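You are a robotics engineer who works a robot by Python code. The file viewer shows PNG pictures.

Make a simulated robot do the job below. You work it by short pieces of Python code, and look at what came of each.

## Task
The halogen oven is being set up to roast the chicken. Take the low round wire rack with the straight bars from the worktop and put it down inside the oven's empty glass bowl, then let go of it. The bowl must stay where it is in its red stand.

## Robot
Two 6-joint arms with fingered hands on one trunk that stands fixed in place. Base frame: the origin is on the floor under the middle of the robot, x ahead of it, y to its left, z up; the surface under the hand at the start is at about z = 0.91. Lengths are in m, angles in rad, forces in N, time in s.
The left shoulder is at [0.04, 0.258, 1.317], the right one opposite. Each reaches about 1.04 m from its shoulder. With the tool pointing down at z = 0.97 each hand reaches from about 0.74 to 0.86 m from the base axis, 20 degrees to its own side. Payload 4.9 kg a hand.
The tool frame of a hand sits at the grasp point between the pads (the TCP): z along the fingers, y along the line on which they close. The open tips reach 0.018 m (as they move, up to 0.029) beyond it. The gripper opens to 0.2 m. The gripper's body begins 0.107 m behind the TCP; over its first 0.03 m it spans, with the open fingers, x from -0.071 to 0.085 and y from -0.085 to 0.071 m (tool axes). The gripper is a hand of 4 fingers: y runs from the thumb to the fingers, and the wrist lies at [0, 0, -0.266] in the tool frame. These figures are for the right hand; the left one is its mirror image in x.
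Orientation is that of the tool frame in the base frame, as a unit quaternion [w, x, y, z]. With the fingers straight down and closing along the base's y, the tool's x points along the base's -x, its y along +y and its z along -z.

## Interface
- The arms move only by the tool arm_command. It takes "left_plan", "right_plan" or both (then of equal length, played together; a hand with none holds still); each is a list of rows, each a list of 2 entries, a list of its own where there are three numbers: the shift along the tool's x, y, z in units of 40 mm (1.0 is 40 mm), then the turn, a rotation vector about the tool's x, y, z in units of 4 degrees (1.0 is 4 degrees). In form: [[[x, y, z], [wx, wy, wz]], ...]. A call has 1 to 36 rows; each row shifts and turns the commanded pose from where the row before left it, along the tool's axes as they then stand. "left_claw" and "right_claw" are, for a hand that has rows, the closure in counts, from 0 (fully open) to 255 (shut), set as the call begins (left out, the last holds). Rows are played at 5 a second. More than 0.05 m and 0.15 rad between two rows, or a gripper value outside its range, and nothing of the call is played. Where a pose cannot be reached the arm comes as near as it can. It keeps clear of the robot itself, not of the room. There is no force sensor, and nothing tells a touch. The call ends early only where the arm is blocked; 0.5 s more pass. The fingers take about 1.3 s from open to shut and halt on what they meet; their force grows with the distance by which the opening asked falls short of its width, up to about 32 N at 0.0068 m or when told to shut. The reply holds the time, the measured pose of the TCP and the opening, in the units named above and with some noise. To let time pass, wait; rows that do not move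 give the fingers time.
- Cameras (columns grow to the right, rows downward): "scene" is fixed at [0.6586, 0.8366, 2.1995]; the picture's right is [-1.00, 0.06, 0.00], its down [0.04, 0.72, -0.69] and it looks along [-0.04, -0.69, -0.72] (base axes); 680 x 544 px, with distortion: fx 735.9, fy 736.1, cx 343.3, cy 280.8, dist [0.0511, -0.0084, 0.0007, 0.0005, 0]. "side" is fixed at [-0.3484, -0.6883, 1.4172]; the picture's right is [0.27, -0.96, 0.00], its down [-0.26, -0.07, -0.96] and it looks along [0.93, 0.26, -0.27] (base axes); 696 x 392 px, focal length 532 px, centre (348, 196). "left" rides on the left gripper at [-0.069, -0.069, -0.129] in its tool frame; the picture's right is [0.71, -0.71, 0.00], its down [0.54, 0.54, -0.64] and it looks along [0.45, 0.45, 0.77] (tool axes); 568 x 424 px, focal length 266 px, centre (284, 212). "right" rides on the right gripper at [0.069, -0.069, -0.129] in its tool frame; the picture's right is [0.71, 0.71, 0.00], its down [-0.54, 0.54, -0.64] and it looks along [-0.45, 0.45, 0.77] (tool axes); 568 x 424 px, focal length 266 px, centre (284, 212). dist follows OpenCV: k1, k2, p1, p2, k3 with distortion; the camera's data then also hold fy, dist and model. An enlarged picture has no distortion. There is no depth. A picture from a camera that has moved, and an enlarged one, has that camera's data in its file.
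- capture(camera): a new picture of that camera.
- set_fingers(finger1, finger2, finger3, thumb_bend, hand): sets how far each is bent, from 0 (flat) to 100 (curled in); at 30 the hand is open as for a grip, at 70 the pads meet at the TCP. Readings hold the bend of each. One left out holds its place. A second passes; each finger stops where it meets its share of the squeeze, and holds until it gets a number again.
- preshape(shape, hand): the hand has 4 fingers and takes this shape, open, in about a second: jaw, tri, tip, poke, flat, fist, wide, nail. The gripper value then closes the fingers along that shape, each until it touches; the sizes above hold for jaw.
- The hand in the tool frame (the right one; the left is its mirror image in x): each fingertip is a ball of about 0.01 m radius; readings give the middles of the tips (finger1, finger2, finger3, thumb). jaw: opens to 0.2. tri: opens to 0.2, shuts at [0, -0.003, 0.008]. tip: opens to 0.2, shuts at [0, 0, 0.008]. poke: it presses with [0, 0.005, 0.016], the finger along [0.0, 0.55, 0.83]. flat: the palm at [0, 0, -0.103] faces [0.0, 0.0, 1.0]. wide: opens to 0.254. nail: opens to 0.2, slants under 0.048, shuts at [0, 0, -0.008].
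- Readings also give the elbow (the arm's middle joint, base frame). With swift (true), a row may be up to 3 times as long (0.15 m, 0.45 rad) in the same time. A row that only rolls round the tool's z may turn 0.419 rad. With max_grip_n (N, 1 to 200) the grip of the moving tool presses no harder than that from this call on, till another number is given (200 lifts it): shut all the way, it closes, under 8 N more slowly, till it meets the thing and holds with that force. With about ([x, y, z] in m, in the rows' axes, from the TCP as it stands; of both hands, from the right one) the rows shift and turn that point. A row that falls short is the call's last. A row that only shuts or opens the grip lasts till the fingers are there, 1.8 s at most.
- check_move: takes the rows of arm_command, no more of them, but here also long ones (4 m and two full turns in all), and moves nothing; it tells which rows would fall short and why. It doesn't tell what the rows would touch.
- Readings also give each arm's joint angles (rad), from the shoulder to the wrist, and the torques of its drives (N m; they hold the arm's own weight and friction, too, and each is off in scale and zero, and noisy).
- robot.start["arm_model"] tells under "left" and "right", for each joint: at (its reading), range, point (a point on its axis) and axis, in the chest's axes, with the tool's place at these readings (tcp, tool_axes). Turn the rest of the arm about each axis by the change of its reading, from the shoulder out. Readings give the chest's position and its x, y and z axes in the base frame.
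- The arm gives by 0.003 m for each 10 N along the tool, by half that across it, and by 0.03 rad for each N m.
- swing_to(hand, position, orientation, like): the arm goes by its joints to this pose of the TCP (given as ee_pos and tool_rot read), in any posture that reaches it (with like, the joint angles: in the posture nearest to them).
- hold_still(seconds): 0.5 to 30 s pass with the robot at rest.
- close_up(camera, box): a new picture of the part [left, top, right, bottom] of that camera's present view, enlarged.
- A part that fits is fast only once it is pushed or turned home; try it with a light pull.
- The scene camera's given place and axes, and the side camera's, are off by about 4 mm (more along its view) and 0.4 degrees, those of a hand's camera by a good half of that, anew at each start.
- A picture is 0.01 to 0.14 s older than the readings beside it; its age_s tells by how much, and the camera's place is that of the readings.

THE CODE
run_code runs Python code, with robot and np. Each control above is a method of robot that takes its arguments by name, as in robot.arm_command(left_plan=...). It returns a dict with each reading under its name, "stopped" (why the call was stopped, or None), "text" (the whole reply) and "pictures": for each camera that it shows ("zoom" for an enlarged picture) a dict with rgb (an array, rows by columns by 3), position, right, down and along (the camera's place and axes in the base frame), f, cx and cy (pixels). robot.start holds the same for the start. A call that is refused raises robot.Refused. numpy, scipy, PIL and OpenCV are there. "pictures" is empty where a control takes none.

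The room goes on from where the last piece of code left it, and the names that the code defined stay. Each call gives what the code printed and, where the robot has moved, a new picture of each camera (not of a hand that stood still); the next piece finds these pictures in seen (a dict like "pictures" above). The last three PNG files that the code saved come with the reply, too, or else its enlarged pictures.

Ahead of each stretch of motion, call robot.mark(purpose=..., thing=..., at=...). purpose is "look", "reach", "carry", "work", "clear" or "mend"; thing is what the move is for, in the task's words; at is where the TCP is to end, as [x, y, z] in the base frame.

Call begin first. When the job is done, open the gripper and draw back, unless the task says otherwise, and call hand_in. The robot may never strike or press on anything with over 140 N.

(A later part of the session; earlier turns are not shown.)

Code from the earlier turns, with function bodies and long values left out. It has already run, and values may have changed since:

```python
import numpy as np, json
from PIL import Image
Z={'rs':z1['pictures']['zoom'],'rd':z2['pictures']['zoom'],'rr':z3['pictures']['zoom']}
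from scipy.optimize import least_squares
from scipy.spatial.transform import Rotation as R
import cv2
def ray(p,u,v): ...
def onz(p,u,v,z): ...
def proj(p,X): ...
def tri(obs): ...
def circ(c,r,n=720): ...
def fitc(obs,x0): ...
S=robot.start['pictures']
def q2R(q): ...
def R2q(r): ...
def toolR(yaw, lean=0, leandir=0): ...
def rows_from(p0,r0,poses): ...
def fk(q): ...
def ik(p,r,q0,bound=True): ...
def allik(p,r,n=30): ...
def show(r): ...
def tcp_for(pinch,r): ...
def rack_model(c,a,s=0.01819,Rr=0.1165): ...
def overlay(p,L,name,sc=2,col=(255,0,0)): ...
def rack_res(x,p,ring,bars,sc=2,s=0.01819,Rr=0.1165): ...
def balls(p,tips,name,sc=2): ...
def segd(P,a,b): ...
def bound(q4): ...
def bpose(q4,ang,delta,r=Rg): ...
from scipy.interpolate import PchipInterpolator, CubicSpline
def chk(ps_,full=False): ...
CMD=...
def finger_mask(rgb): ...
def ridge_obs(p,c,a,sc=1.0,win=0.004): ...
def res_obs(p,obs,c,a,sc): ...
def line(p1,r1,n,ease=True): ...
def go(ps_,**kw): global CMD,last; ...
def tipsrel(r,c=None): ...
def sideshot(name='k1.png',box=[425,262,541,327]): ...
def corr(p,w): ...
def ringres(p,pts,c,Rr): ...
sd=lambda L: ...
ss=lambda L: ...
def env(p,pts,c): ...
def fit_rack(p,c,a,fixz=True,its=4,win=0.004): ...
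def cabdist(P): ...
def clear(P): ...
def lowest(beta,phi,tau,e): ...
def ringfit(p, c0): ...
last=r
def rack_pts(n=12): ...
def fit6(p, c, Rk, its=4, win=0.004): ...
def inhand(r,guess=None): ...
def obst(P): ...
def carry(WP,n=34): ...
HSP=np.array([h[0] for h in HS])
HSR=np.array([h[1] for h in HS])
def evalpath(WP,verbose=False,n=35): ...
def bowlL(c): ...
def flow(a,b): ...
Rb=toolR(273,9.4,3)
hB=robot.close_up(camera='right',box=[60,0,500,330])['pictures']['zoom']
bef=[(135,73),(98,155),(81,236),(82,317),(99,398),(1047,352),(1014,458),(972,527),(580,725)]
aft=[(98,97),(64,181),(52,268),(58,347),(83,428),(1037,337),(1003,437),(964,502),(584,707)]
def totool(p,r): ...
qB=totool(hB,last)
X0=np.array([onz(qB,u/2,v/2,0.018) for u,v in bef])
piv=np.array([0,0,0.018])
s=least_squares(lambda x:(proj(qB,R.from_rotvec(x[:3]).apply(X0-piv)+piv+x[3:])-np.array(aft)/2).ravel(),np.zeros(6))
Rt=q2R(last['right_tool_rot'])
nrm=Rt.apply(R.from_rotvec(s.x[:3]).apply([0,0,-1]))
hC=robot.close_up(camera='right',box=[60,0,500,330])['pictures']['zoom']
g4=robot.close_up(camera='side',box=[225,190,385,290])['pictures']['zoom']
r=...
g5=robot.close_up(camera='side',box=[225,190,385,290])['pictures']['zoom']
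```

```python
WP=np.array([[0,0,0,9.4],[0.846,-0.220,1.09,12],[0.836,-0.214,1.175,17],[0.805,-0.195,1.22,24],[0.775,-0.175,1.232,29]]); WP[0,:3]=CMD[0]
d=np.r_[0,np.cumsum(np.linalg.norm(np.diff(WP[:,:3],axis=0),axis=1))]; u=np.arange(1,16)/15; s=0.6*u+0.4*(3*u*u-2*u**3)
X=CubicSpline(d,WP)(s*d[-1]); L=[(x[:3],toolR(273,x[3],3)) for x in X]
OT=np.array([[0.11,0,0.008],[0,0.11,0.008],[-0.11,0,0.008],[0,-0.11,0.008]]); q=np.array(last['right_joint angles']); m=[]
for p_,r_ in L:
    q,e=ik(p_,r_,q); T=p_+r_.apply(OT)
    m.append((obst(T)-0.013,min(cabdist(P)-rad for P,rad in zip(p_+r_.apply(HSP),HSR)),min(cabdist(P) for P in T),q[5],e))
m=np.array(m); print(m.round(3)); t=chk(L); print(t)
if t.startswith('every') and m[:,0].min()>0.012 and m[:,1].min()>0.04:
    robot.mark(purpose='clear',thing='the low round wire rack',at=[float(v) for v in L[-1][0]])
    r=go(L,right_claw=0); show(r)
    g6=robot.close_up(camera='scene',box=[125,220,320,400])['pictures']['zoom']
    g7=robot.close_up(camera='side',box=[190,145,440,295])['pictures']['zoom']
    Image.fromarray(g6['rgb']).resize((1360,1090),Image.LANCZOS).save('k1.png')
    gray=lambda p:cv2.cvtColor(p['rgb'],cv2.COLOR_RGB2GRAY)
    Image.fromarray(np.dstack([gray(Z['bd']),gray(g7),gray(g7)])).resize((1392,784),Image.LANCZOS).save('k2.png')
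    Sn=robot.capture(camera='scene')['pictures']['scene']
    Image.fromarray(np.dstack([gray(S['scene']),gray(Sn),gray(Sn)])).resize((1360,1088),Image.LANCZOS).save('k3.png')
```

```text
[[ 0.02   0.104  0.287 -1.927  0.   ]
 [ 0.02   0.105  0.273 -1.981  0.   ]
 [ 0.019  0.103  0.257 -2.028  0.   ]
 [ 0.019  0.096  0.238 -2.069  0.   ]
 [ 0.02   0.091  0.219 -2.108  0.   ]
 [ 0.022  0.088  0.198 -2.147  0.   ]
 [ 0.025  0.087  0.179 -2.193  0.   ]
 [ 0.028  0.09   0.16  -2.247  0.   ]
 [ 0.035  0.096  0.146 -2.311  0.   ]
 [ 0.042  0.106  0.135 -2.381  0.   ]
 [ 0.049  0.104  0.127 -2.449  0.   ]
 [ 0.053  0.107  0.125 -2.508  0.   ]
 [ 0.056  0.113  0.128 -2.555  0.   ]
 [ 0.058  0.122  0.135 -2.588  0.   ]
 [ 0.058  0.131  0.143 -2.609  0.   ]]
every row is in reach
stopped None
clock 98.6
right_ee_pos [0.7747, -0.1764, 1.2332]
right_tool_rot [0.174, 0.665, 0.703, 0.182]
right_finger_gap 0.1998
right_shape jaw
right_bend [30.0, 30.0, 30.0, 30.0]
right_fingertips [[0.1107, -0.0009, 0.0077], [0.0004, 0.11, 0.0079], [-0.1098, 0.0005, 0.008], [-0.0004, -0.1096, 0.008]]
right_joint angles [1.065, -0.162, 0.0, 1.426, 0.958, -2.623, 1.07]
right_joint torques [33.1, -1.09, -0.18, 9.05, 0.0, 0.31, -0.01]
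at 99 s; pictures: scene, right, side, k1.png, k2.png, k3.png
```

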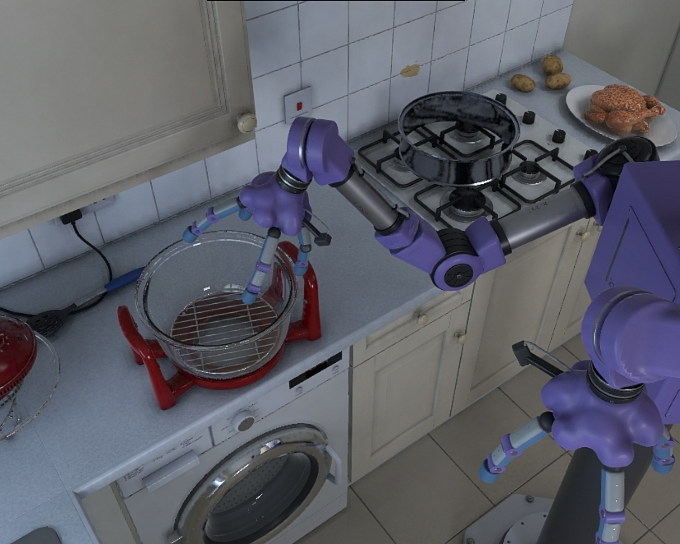

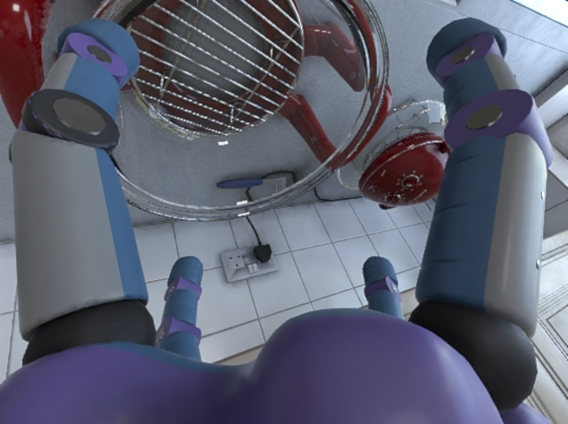

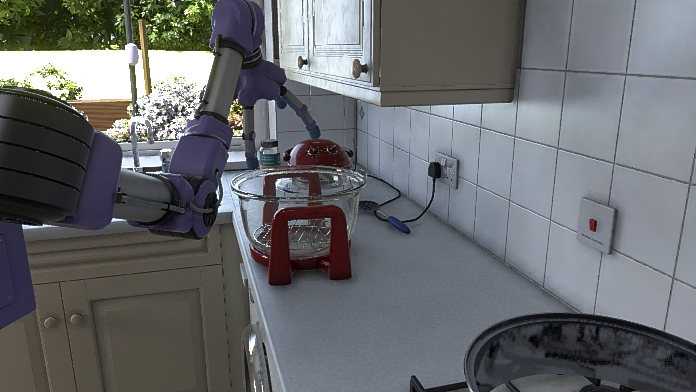

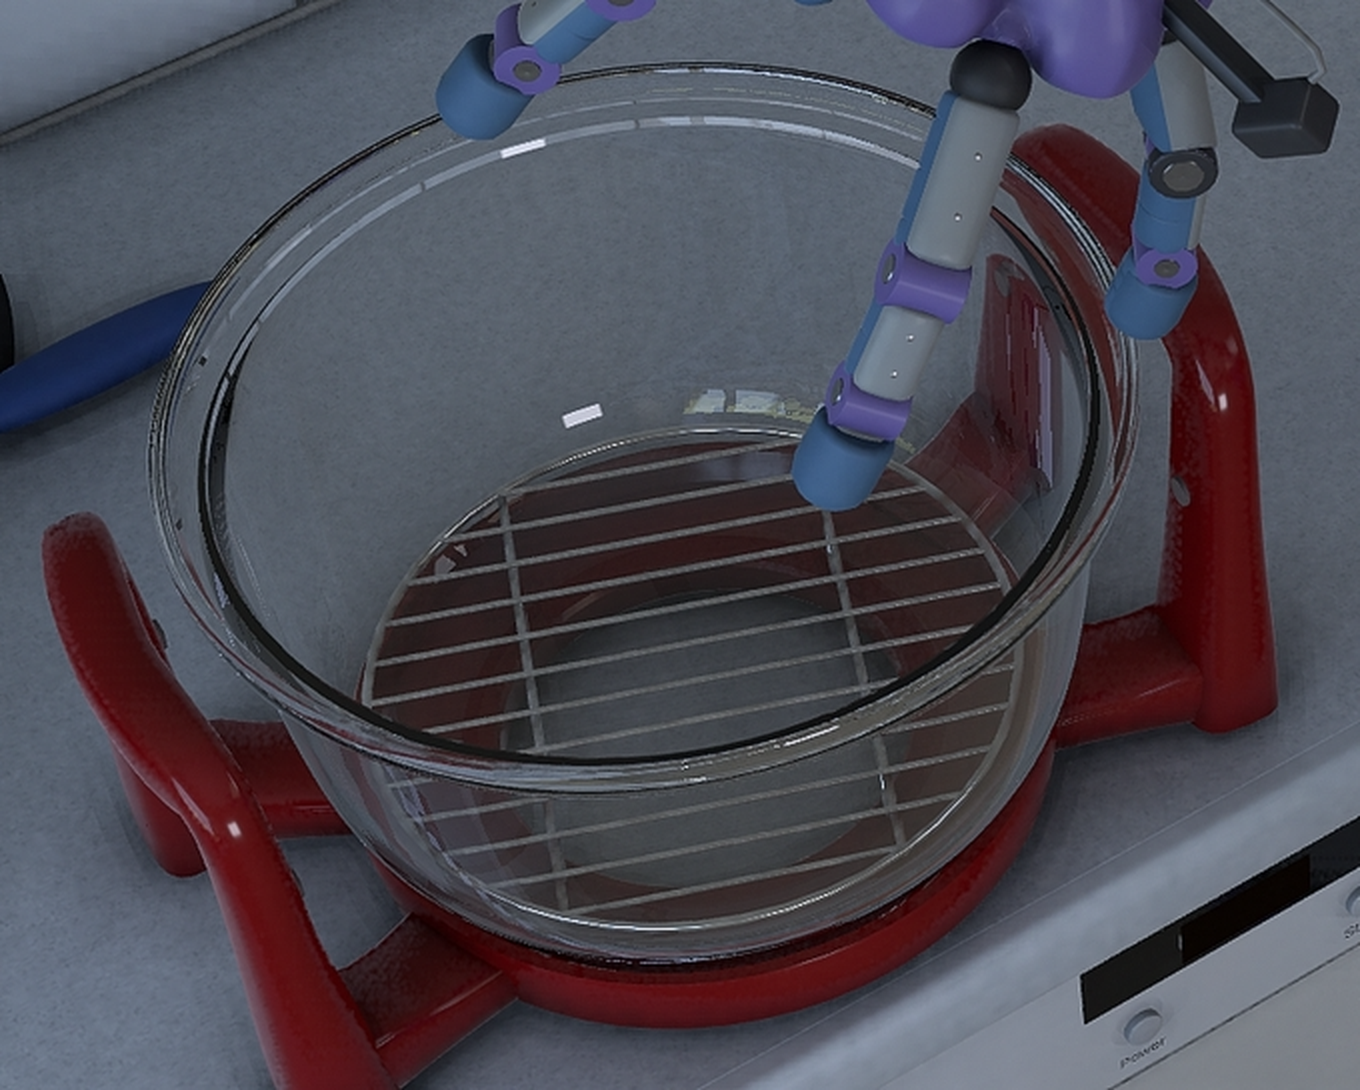

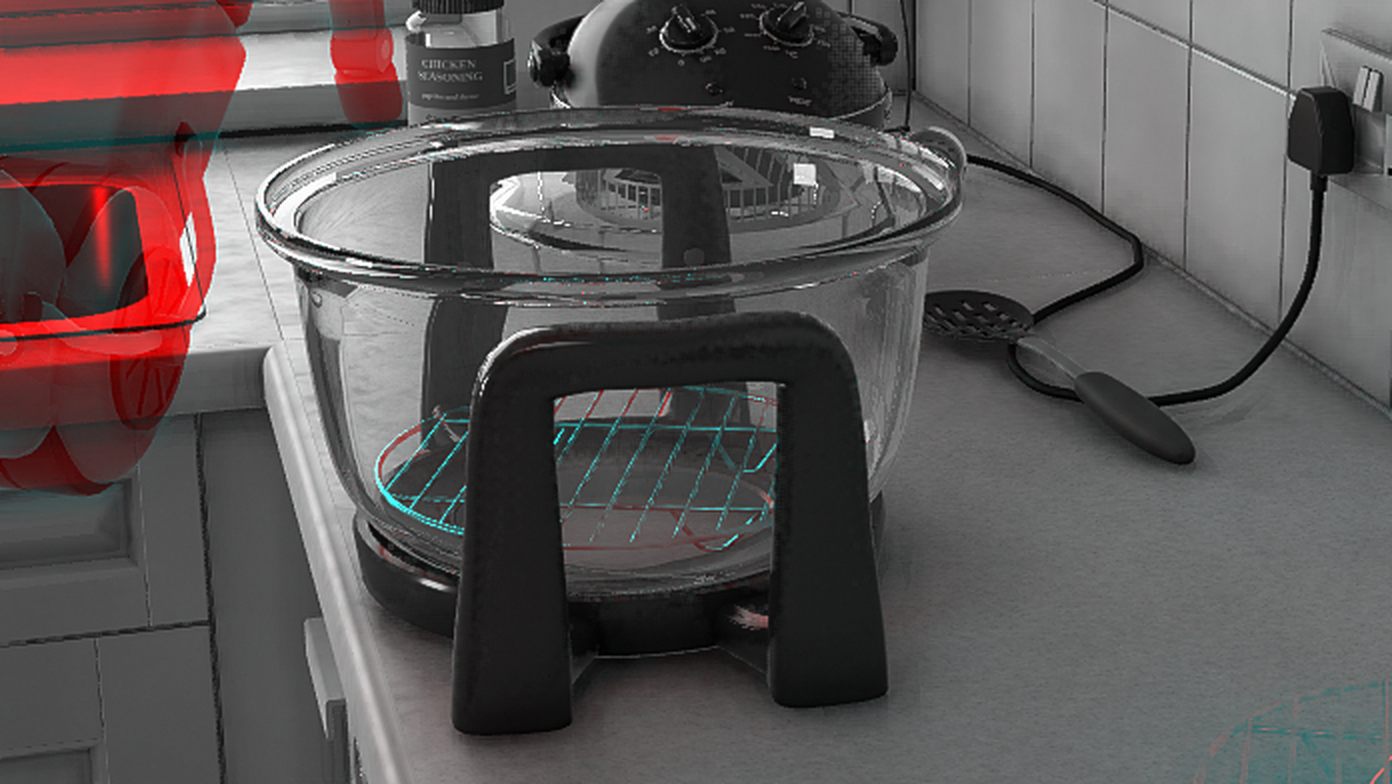

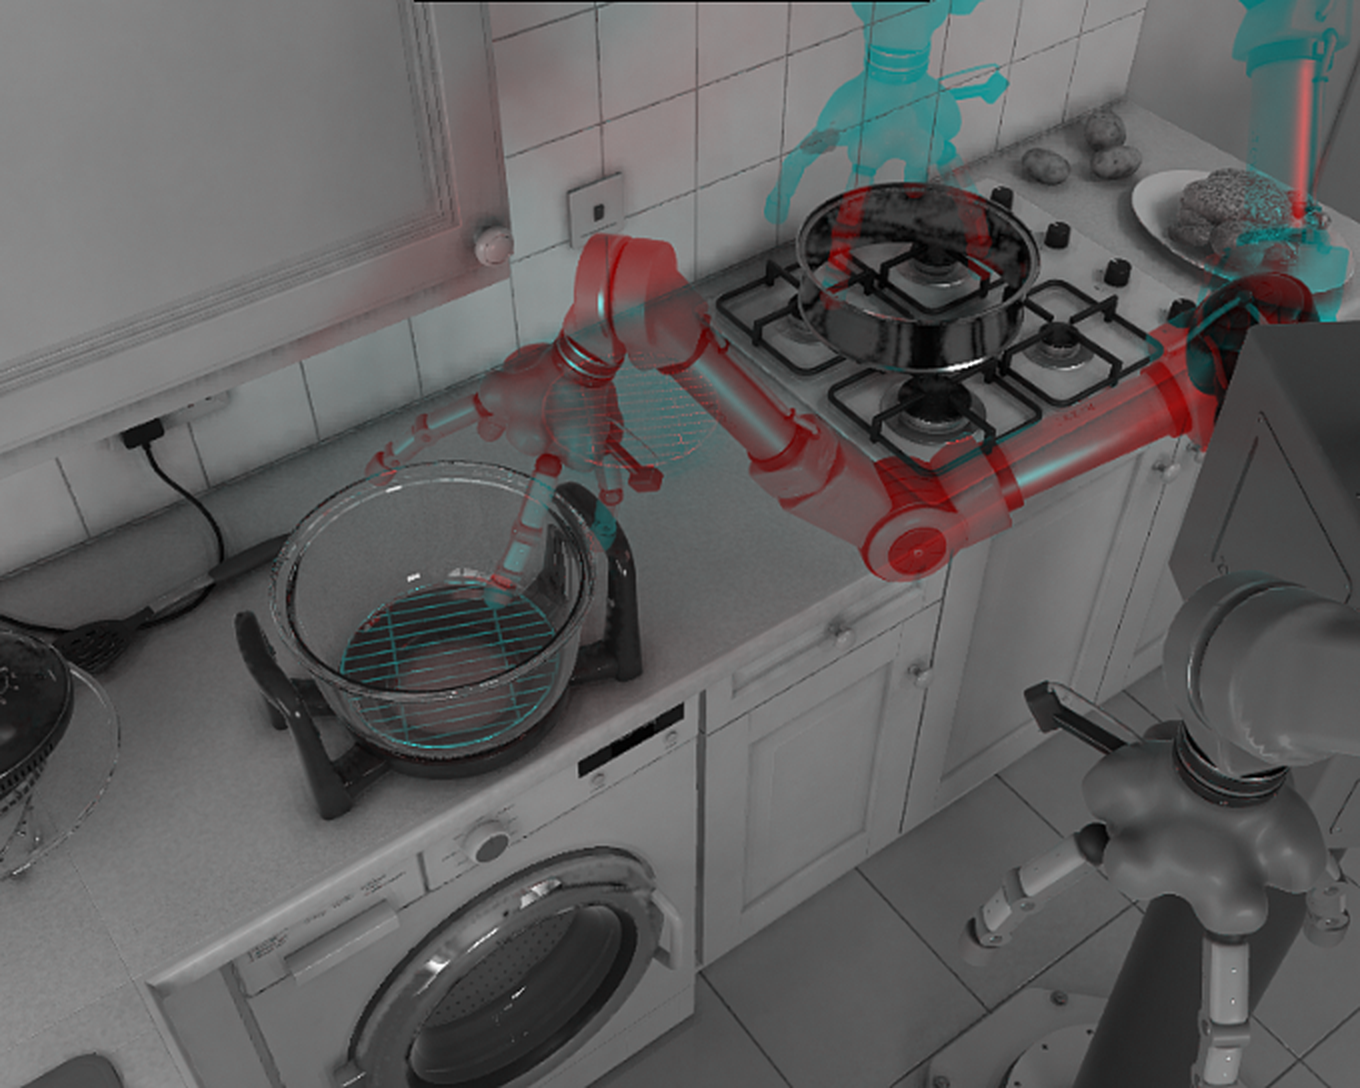

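Request:
hand_in()

```text
Handed in.
```

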